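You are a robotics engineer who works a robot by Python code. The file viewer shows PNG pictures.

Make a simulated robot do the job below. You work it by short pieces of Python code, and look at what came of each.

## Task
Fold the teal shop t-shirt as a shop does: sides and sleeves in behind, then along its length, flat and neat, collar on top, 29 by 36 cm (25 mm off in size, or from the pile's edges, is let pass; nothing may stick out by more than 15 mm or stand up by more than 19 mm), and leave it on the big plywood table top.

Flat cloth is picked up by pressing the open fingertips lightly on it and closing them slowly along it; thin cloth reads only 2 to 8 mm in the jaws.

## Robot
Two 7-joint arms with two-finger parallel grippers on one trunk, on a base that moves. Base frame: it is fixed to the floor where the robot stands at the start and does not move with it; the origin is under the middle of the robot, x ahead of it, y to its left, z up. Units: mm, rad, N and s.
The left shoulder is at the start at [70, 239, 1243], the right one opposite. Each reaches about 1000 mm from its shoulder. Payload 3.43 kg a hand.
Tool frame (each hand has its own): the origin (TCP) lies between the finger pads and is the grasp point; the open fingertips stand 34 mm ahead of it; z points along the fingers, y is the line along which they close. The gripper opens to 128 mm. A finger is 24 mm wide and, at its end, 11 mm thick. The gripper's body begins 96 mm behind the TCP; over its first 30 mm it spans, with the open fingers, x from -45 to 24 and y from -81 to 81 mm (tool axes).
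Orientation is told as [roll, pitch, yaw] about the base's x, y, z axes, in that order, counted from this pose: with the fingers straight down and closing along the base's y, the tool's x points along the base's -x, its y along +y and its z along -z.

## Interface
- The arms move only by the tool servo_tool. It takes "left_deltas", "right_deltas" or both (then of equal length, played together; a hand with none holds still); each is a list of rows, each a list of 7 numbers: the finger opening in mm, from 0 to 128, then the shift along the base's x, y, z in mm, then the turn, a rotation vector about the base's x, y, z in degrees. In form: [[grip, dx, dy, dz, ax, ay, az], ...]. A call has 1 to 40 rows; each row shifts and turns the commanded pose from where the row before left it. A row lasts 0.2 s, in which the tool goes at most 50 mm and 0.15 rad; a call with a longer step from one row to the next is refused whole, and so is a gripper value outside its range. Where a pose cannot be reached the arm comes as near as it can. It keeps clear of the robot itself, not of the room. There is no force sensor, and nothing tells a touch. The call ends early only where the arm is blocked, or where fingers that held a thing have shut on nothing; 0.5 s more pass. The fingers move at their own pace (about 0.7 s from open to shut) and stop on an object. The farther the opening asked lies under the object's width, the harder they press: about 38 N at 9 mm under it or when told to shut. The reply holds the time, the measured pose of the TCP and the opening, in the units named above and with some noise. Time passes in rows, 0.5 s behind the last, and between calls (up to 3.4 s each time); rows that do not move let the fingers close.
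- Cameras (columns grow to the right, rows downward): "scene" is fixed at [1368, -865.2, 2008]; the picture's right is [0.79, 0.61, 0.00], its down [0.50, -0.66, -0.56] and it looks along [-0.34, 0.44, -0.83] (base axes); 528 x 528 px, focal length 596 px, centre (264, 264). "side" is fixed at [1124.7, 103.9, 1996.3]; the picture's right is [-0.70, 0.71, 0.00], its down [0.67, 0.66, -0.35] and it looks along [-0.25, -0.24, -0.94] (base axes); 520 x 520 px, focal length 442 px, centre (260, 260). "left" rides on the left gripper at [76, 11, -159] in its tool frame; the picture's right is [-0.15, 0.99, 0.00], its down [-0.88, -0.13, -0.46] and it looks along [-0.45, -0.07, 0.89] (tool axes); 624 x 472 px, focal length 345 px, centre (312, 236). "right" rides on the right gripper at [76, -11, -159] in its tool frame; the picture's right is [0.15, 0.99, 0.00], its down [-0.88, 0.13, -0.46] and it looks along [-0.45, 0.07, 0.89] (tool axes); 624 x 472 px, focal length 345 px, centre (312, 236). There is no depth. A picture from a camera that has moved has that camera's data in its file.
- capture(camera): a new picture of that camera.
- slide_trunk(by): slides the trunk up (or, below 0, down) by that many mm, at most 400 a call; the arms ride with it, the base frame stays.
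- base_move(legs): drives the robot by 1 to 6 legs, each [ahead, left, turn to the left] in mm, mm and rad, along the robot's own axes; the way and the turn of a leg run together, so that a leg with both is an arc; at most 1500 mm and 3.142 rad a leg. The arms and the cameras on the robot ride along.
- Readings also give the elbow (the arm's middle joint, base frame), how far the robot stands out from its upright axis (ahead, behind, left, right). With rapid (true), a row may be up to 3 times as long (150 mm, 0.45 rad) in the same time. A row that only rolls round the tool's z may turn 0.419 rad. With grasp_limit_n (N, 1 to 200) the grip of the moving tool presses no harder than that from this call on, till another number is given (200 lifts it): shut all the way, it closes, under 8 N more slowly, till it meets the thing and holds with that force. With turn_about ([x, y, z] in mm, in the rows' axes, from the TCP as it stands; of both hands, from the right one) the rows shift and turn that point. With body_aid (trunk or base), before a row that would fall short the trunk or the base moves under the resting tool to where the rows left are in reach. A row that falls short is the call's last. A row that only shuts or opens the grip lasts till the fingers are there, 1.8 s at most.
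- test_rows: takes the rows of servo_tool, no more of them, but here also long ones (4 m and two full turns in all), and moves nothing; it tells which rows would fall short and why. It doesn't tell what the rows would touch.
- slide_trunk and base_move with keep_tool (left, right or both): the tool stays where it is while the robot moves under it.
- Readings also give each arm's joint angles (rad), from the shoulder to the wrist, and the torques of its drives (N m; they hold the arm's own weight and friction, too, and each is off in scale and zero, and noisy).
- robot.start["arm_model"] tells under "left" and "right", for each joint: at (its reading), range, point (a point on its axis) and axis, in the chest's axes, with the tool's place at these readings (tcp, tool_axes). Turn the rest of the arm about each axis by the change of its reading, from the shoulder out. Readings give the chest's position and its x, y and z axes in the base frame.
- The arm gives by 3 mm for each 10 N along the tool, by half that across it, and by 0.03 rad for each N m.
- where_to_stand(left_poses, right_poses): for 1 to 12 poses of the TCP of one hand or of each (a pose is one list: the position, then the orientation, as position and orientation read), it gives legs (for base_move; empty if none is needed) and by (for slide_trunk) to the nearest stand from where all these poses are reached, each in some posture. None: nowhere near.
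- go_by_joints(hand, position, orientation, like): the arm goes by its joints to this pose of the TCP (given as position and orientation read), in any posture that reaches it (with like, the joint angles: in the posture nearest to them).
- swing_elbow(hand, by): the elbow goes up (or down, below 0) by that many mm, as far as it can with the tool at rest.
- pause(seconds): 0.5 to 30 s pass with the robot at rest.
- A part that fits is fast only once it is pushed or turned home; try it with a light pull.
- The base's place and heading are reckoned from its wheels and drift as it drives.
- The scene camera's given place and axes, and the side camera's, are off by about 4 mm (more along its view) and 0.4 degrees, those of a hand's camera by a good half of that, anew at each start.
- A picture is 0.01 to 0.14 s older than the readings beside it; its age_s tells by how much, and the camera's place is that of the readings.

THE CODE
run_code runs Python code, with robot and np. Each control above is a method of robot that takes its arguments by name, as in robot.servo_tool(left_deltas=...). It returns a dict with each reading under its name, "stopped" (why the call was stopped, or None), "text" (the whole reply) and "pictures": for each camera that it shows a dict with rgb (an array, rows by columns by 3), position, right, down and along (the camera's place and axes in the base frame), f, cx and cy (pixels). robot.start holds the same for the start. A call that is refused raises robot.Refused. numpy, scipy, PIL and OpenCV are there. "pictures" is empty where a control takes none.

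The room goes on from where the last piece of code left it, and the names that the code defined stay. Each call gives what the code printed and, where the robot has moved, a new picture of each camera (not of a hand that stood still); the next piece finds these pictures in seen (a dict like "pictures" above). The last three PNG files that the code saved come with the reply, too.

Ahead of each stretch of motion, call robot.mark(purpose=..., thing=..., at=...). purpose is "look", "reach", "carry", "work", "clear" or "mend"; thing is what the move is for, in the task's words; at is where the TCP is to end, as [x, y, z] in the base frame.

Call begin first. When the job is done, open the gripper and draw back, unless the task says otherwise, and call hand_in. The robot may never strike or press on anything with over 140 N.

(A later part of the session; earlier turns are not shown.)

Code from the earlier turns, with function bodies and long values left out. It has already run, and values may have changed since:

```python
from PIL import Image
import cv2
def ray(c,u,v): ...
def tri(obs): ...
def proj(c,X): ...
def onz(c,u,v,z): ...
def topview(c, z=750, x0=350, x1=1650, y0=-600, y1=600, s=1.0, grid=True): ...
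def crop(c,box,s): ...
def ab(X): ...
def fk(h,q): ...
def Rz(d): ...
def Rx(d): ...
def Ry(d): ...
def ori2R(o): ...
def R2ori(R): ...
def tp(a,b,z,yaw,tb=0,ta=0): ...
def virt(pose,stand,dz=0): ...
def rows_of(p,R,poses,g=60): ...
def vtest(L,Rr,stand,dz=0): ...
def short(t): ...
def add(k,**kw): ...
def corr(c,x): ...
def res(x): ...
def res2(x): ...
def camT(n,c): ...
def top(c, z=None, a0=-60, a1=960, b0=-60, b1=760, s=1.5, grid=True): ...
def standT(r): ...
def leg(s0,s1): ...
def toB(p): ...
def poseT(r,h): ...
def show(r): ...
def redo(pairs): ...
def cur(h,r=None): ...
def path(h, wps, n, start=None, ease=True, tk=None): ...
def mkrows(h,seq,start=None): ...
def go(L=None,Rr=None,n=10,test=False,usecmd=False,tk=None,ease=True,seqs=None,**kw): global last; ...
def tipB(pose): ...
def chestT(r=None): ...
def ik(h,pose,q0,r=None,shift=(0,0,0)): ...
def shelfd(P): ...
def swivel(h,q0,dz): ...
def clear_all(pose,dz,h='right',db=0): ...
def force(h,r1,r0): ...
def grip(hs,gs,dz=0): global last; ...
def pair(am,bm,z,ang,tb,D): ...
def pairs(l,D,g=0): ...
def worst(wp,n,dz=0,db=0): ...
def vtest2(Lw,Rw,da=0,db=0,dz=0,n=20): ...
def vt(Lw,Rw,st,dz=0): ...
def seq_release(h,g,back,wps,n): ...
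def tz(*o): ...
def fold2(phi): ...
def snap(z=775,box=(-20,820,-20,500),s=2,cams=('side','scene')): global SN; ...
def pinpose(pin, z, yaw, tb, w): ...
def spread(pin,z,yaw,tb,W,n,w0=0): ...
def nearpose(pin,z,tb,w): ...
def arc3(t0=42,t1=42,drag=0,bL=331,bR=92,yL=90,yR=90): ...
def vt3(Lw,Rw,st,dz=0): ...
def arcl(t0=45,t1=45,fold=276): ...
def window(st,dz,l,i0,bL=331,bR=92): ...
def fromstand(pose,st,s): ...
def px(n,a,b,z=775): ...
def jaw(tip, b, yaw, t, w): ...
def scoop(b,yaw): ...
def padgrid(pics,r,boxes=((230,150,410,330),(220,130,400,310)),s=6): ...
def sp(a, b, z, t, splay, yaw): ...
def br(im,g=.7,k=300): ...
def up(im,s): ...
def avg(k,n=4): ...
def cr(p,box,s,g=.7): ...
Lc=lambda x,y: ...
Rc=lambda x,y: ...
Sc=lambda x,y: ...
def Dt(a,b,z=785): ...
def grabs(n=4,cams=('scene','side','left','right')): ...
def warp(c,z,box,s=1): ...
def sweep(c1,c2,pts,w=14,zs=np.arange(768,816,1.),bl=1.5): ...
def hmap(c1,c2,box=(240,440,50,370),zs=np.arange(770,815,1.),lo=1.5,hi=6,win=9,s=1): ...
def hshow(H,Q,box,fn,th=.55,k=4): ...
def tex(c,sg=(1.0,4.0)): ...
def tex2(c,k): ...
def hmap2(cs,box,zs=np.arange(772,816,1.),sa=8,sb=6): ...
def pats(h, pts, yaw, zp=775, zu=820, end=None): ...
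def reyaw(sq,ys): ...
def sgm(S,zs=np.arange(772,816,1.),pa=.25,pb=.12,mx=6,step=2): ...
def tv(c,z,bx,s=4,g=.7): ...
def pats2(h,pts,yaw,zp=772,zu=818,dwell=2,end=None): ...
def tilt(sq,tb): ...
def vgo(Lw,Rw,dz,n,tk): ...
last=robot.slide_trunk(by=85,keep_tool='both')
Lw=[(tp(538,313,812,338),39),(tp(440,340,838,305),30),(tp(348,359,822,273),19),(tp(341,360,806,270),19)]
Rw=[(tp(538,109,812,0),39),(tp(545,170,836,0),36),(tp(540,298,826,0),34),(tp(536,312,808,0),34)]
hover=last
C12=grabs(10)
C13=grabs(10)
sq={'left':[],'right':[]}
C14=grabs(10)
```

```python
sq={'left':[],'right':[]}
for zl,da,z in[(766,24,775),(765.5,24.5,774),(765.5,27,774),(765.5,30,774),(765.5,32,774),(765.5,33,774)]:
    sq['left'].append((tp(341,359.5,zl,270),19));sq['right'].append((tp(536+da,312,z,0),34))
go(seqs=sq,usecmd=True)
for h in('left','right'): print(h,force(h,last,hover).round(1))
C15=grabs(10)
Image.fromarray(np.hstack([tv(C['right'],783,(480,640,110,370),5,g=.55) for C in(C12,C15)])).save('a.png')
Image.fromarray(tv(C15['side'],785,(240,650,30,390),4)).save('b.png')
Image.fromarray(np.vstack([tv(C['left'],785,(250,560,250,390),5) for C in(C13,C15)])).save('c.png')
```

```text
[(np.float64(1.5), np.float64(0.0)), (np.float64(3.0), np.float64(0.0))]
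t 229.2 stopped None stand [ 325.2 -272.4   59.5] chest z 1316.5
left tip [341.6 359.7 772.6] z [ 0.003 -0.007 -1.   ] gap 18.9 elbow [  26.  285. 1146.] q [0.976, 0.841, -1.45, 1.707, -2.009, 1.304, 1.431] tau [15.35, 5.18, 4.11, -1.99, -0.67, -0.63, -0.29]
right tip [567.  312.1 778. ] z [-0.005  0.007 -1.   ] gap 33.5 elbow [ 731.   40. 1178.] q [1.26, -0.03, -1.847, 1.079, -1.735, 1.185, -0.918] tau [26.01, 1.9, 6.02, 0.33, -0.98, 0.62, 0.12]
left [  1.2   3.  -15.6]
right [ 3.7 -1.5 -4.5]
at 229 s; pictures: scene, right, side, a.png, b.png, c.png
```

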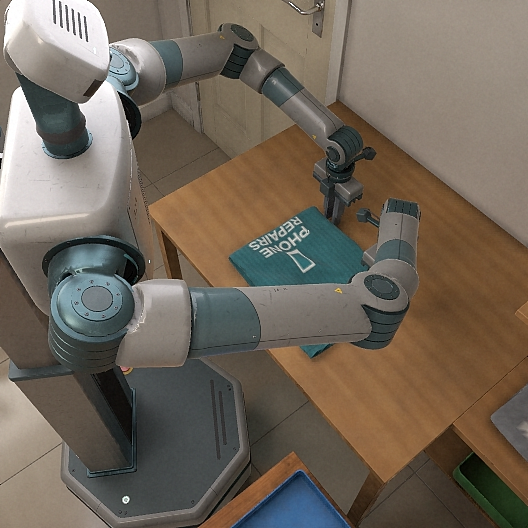

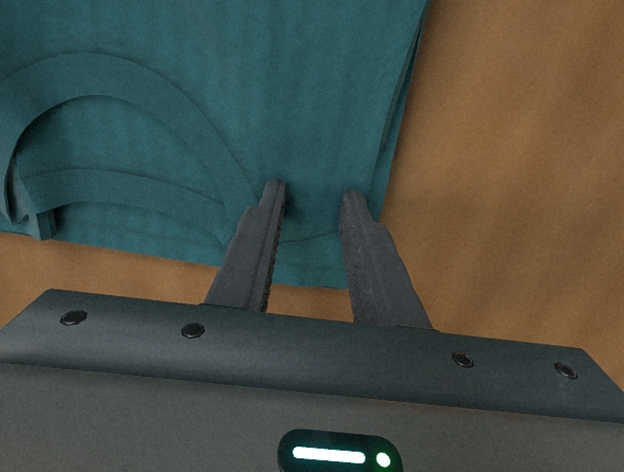

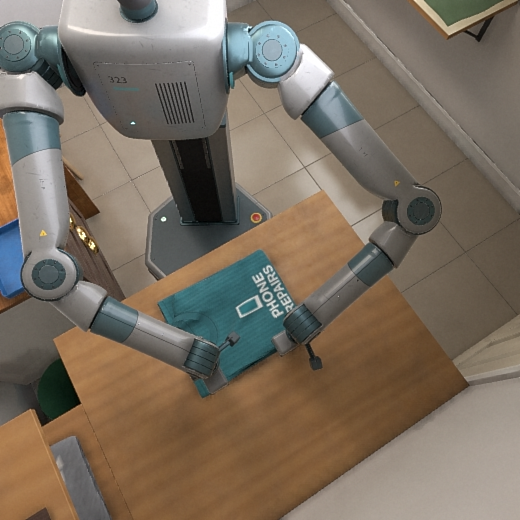

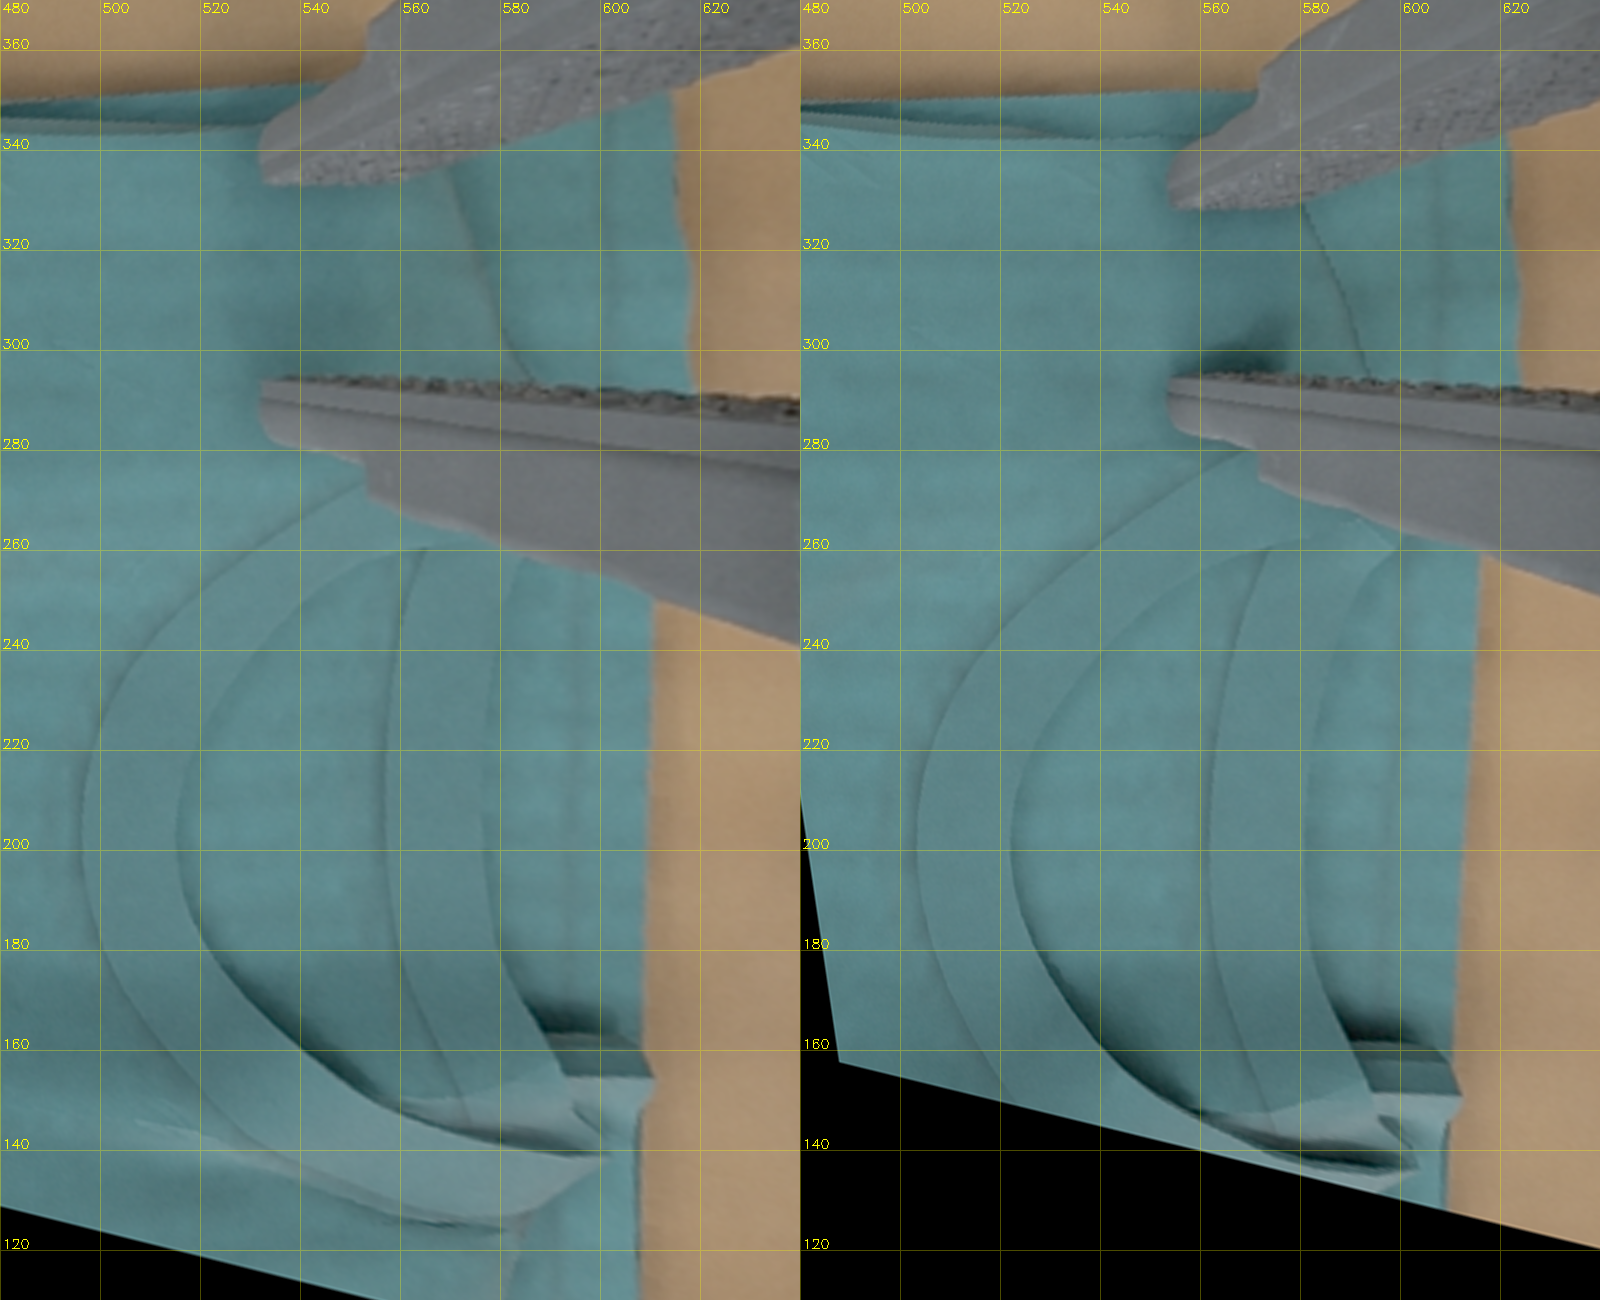

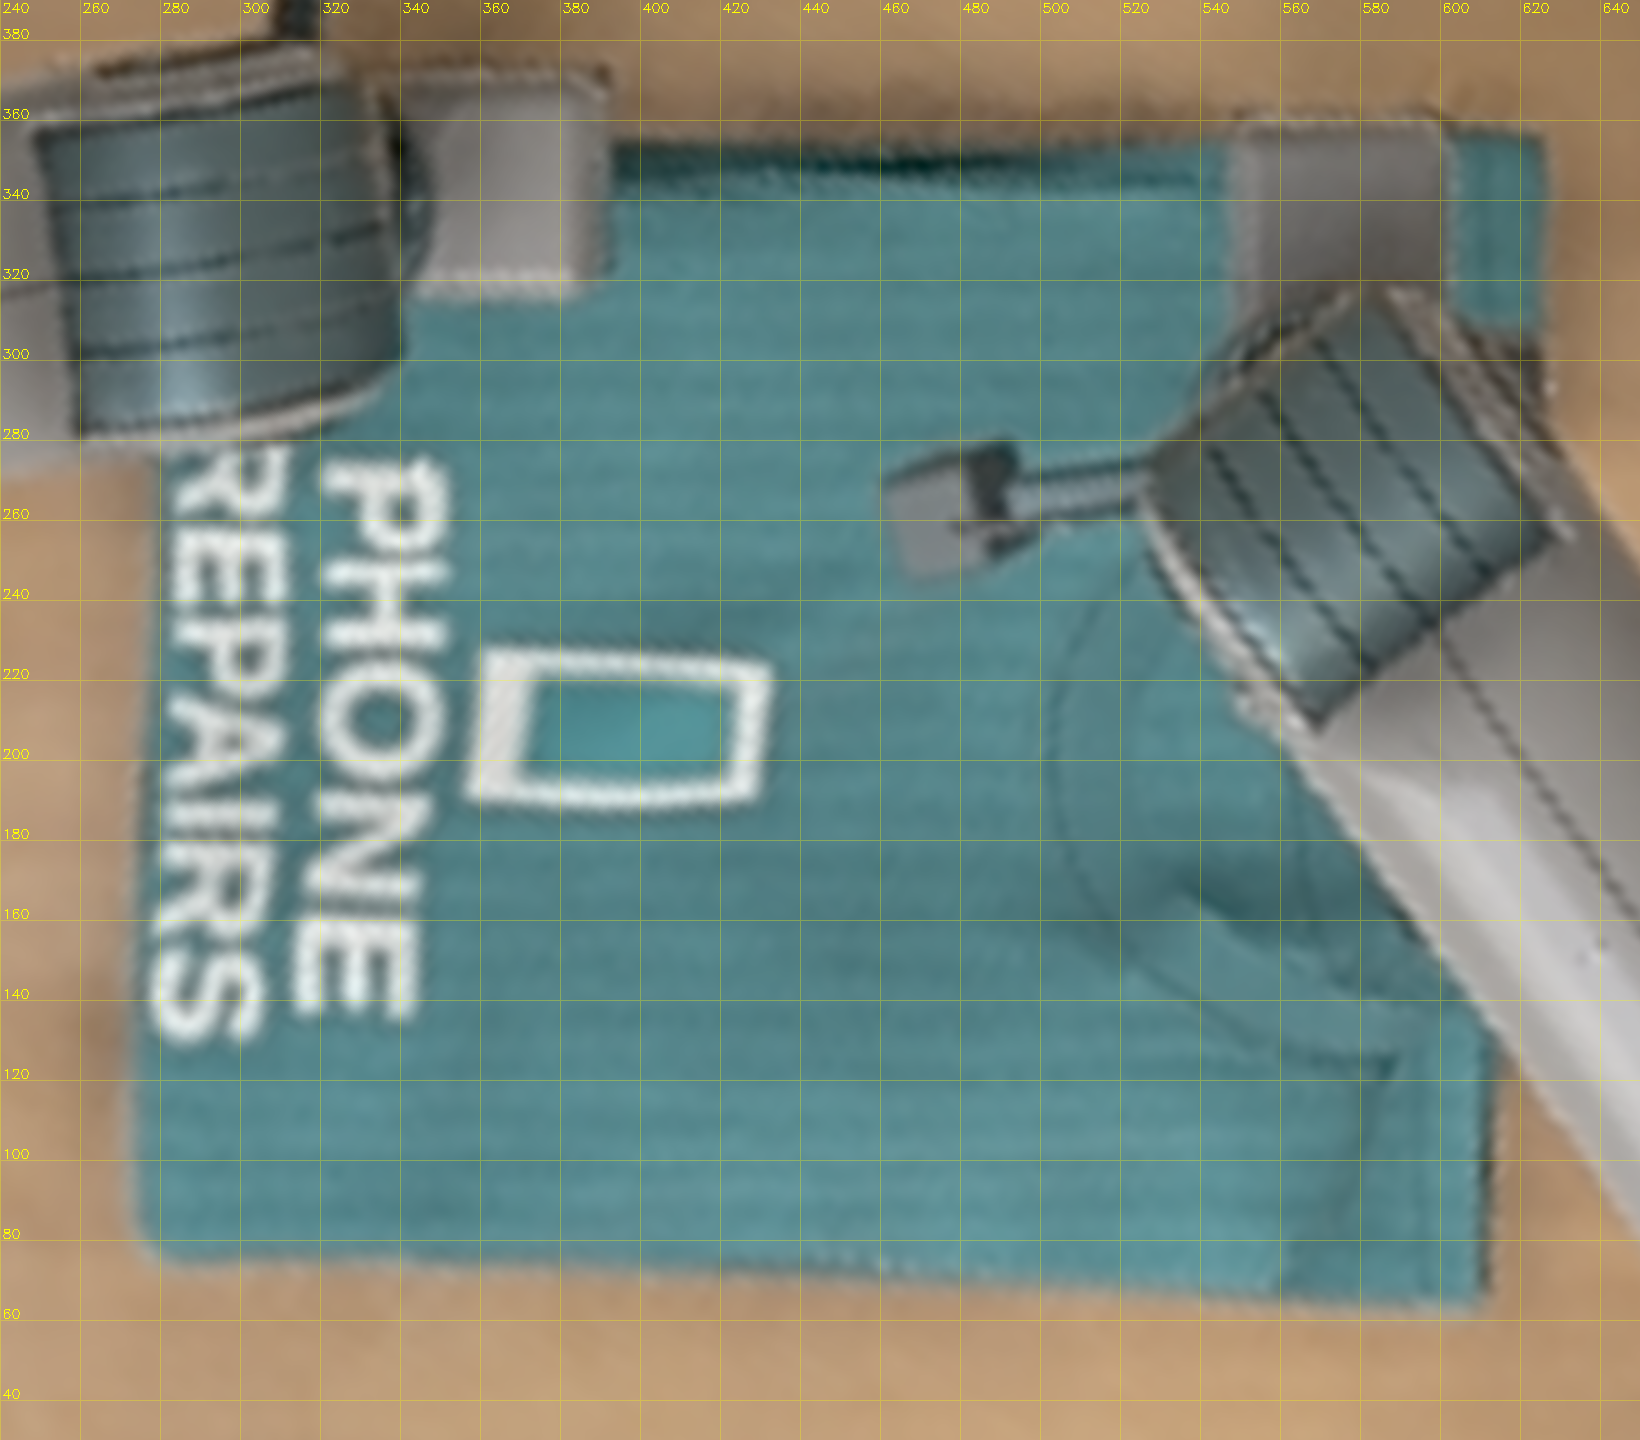

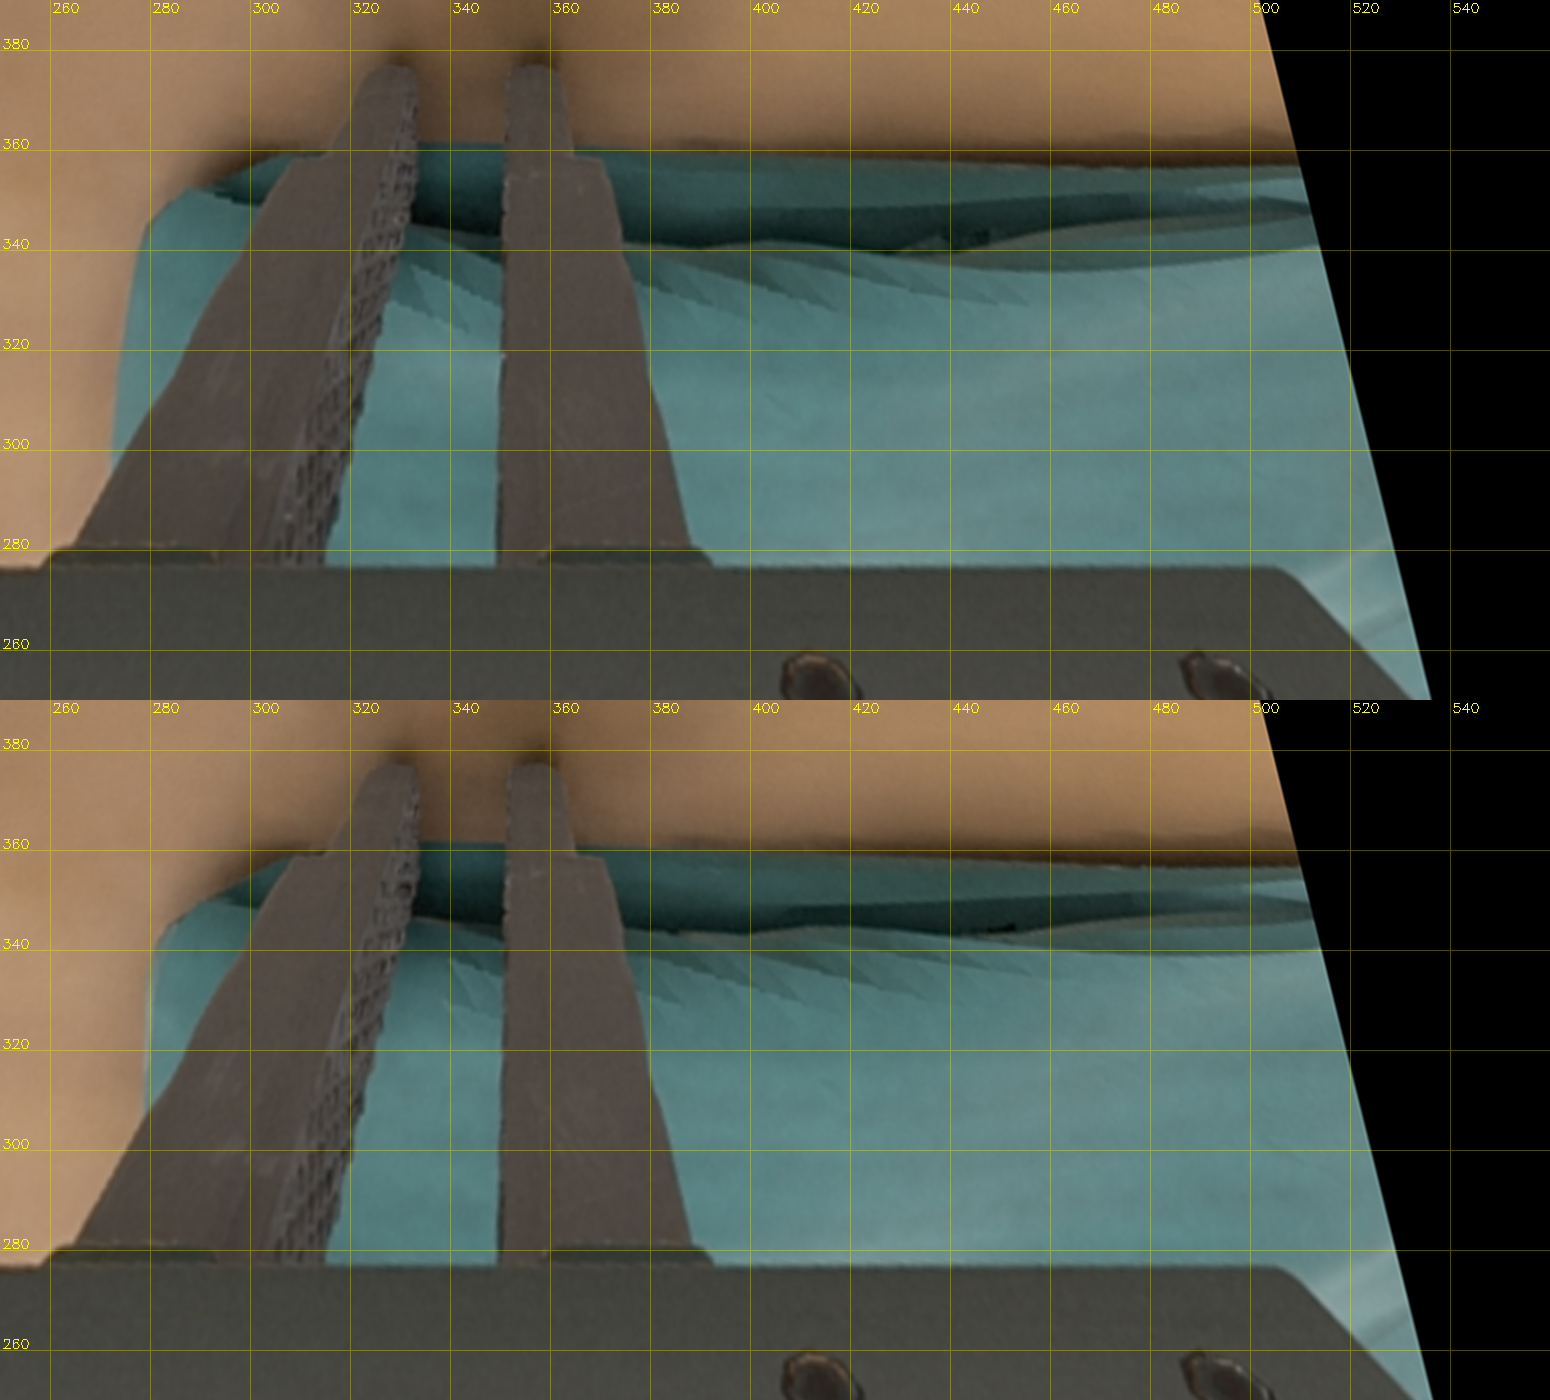

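```python
sq={'left':[(tp(341,359.5,765.5,270),19)]*5,'right':[(tp(568,312,z,0),34) for z in(776.5,778.5,781,785,793)]}
Lw=[(tp(341,361,800,270),19),(tp(320,375,860,275),30),(tp(300,370,930,280),40)]
Rw=[(tp(568,312,825,0),34),(tp(555,220,890,0),40),(tp(545,130,935,0),40)]
for h,w in(('left',Lw),('right',Rw)): sq[h]+=path(h,w,11,sq[h][-1][0],True,[0,1,2.6,4.2])
robot.mark(purpose='clear',thing='teal t-shirt',at=toB([545,130,969]))
go(seqs=sq,usecmd=True,test=True)
go(seqs=sq,usecmd=True)
hover=last
C16=grabs(12)
box=(255,635,50,370)
H,Q,S=hmap2(list(C16.items()),box,sa=8,sb=5)
Hs,Qs=sgm(S,pa=.15,pb=.05);hshow(Hs,Qs,box,'a.png',th=.1)
Image.fromarray(tv(C16['side'],785,(240,650,30,390),4)).save('b.png')
Image.fromarray(tv(C16['right'],785,(240,650,30,390),4)).save('c.png')
```

```text
test [(np.float64(22.6), np.float64(1.6)), (np.float64(43.9), np.float64(0.0))] every row is in reach
[(np.float64(22.6), np.float64(1.6)), (np.float64(43.9), np.float64(0.0))]
t 233.0 stopped None stand [ 325.2 -272.4   59.5] chest z 1317.4
left tip [300.4 370.7 930.6] z [ 0.004 -0.004 -1.   ] gap 39.1 elbow [ -30.  288. 1223.] q [1.155, 1.019, -1.335, 1.941, -1.813, 1.531, 1.604] tau [19.46, 4.62, 8.7, -0.99, -0.05, -0.04, -0.3]
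right tip [544.3 130.1 936.7] z [ 0.002  0.007 -1.   ] gap 39.4 elbow [ 846.   -7. 1283.] q [1.506, 0.257, -1.813, 2.023, -1.754, 1.365, -0.305] tau [23.25, 0.23, 9.19, 0.89, -0.4, 0.17, 0.08]
at 233 s; pictures: scene, right, left, side, a.png, b.png, c.png
```

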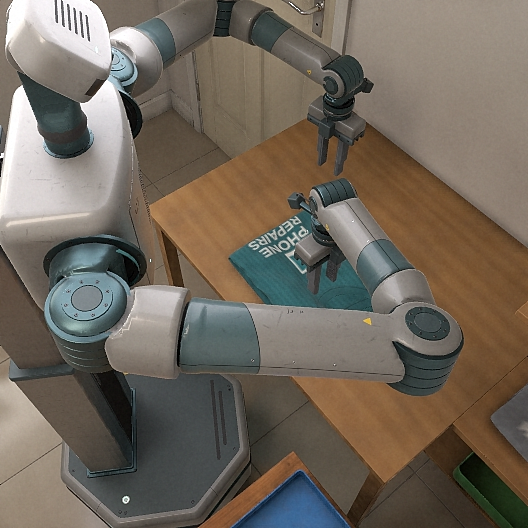

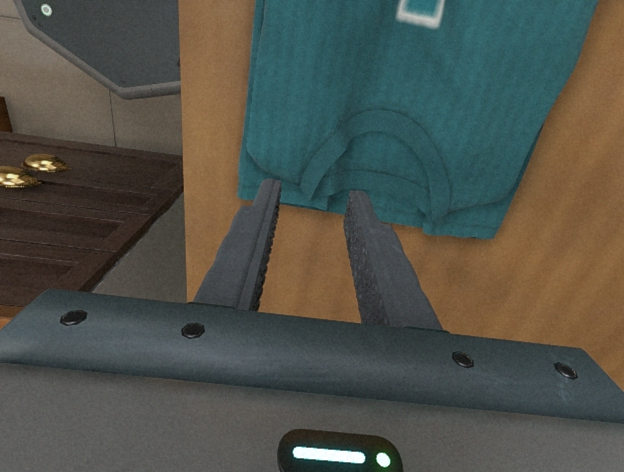

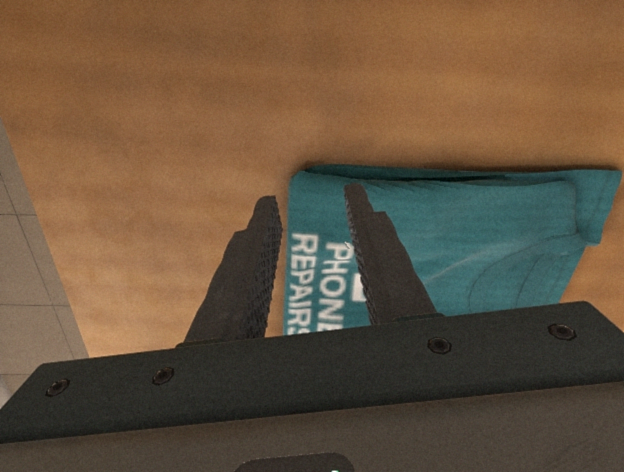

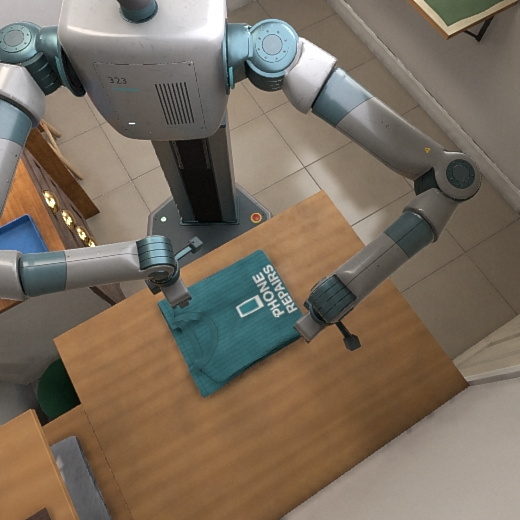

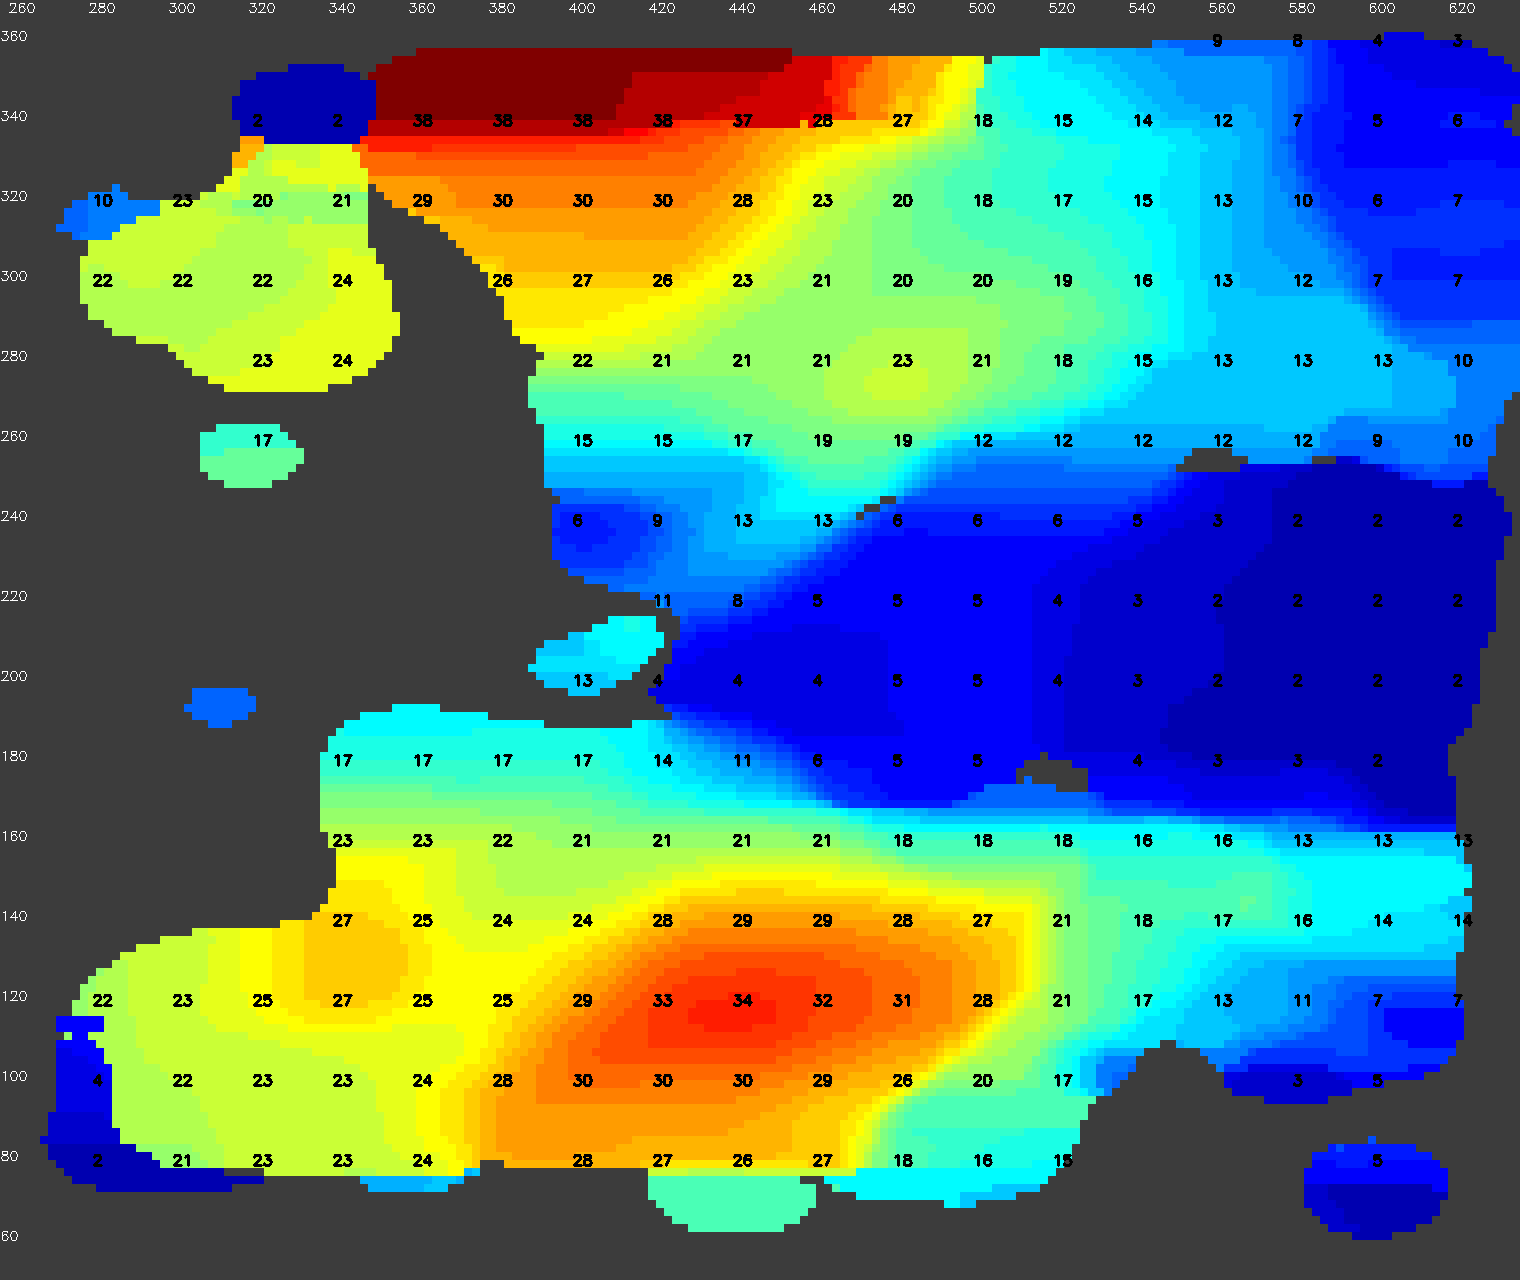

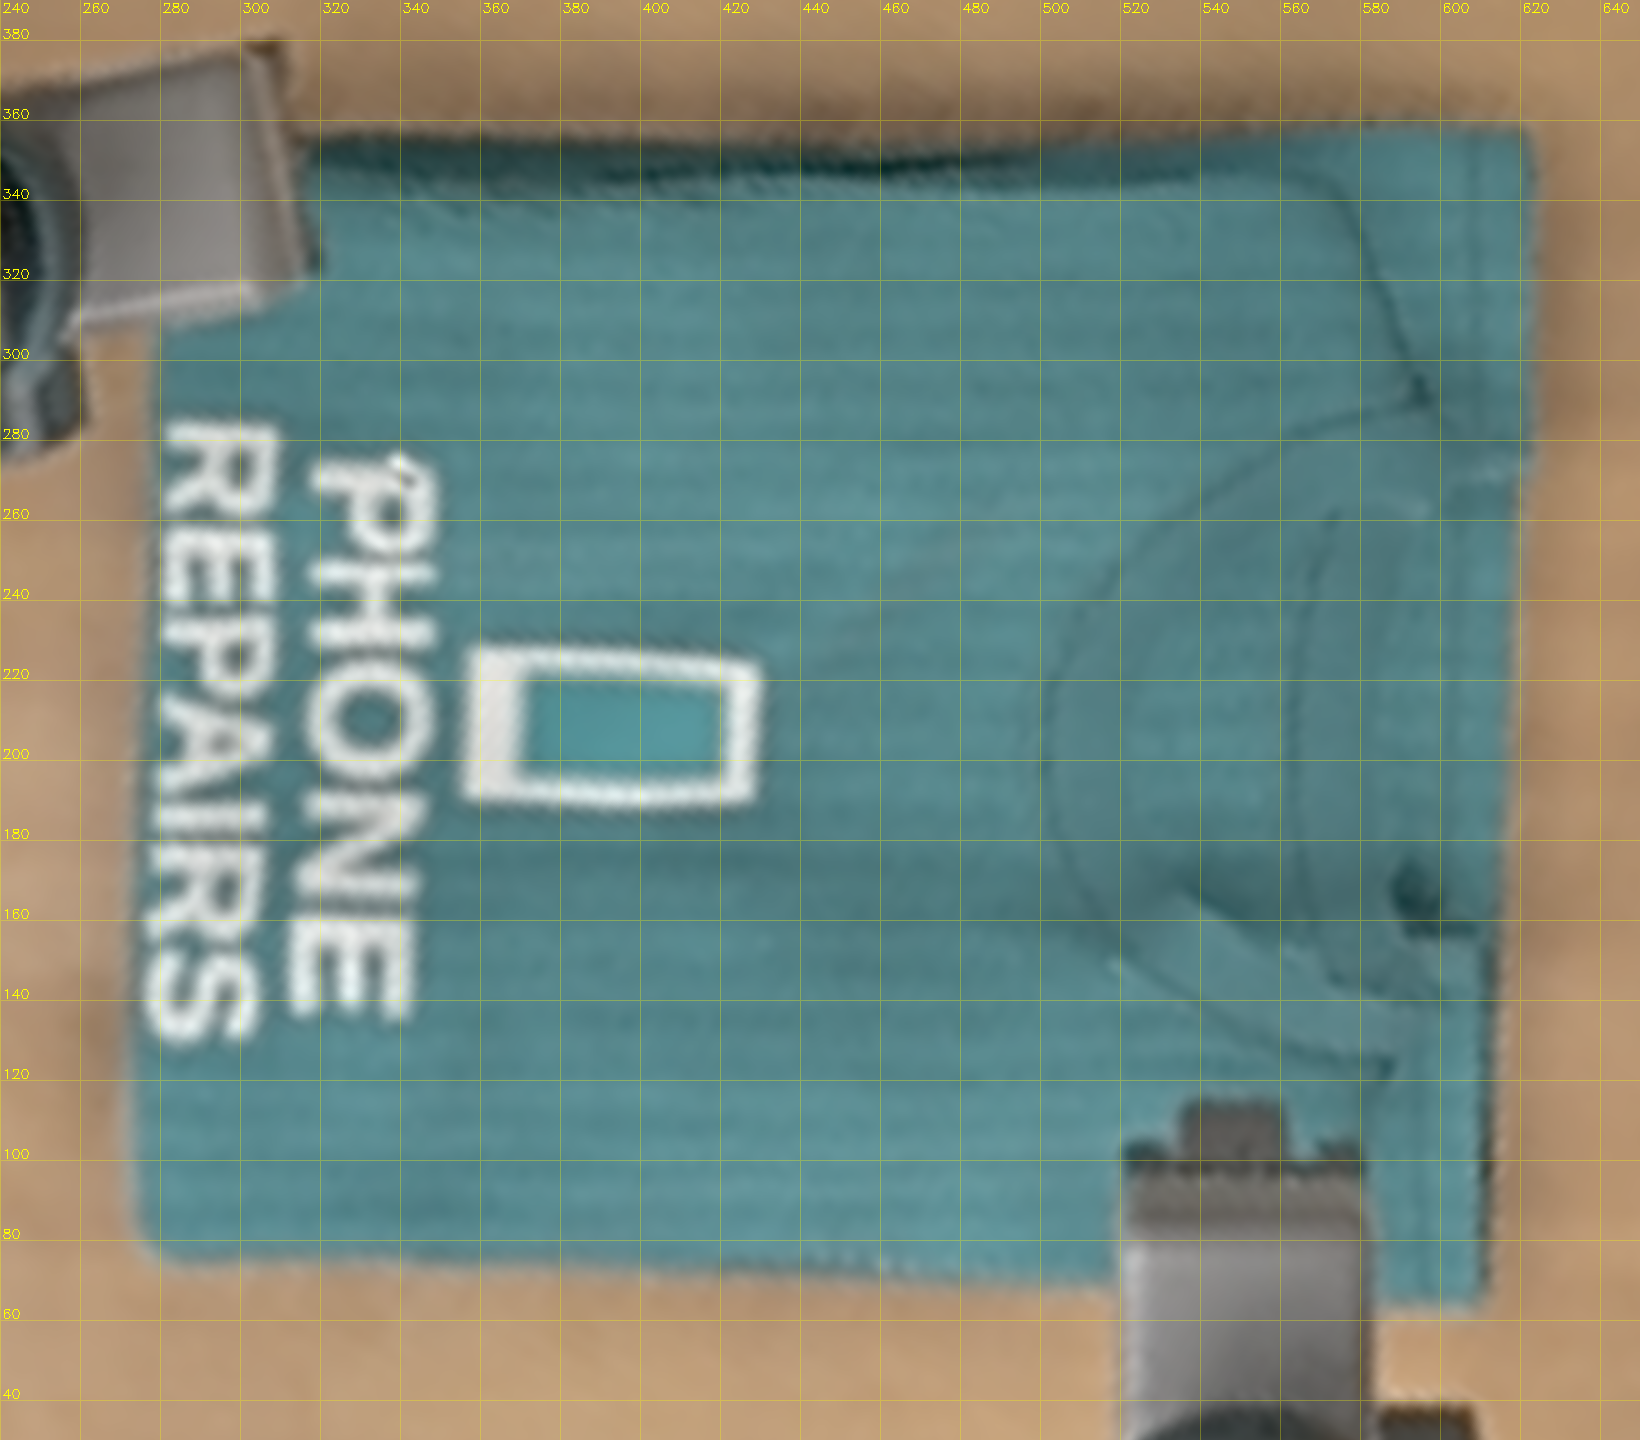

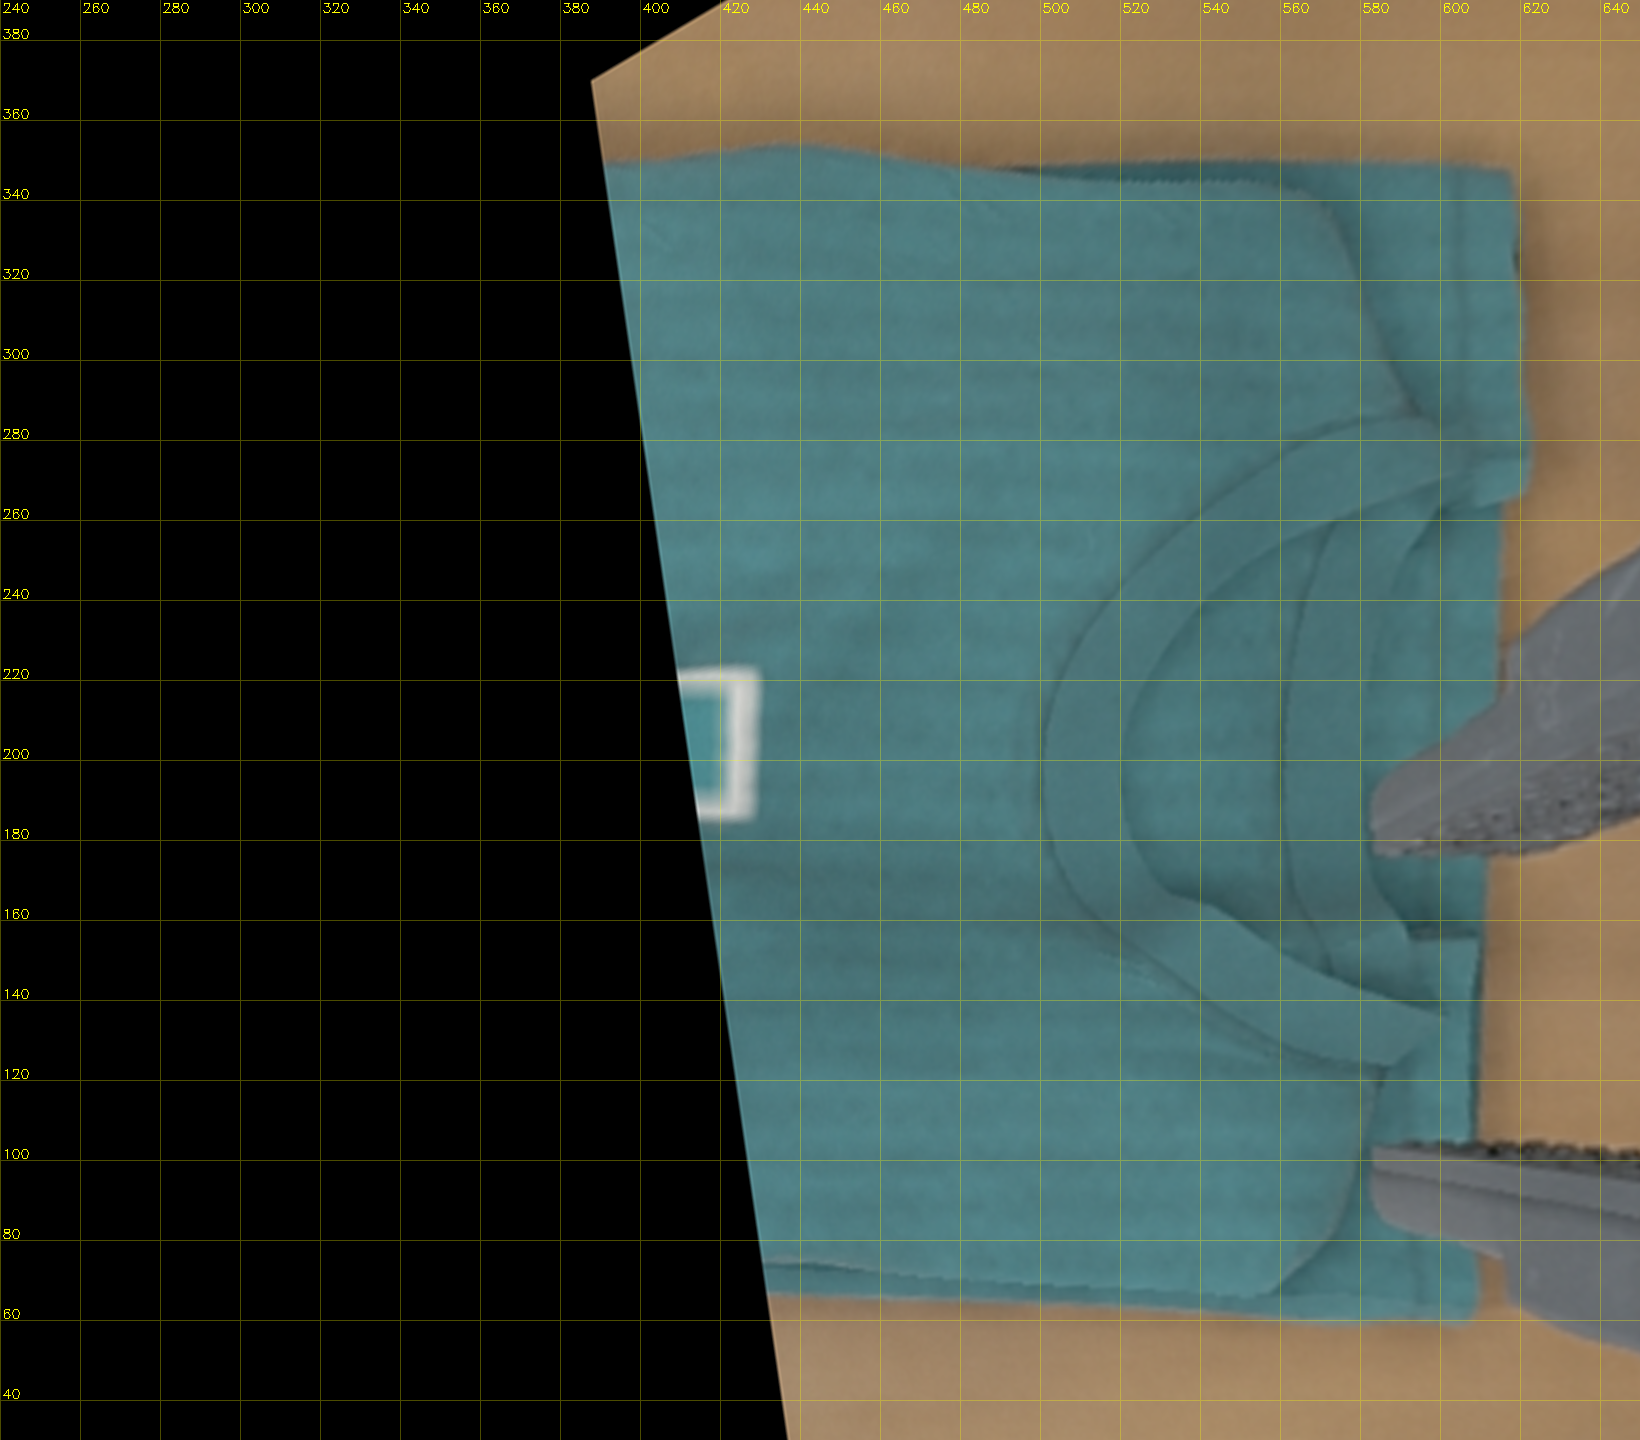

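```python
D=grabs(24)
def tvc(c,z,bx,s,lo=None):
    im=warp(c,z,bx,s);g=im[...,1]+im[...,2];g=cv2.GaussianBlur(g,(0,0),s*.35)
    m=(im[...,1]>im[...,0]+15);l,h=np.percentile(g[m],[1,99.5]);o=((g-l)/(h-l)*220+15).clip(0,255)
    o=np.stack([np.where(m,o*.8,220),o,o],-1).astype('uint8').copy()
    for a in range(int(np.ceil(bx[0]/10))*10,bx[1],10):
        x=int((a-bx[0])*s);cv2.line(o,(x,0),(x,14),(255,255,0),1);cv2.putText(o,str(a),(x+2,26),0,.45,(255,0,0),1)
        for b in range(int(np.ceil(bx[2]/10))*10,bx[3],10): cv2.circle(o,(x,int((bx[3]-b)*s)),1,(255,255,0),-1)
    for b in range(int(np.ceil(bx[2]/10))*10,bx[3],10): cv2.putText(o,str(b),(0,int((bx[3]-b)*s)),0,.45,(255,0,0),1)
    return o
Image.fromarray(np.hstack([tvc(D[k],783,(575,635,250,365),10) for k in('right','left','side')])).save('a.png')
Image.fromarray(np.hstack([tvc(D[k],785,(570,630,55,175),10) for k in('right','side')])).save('b.png')
Image.fromarray(np.hstack([tvc(D[k],781,(255,305,55,365),4) for k in('left','side','scene')])).save('c.png')
```

```text
at 233 s; pictures: a.png, b.png, c.png
```

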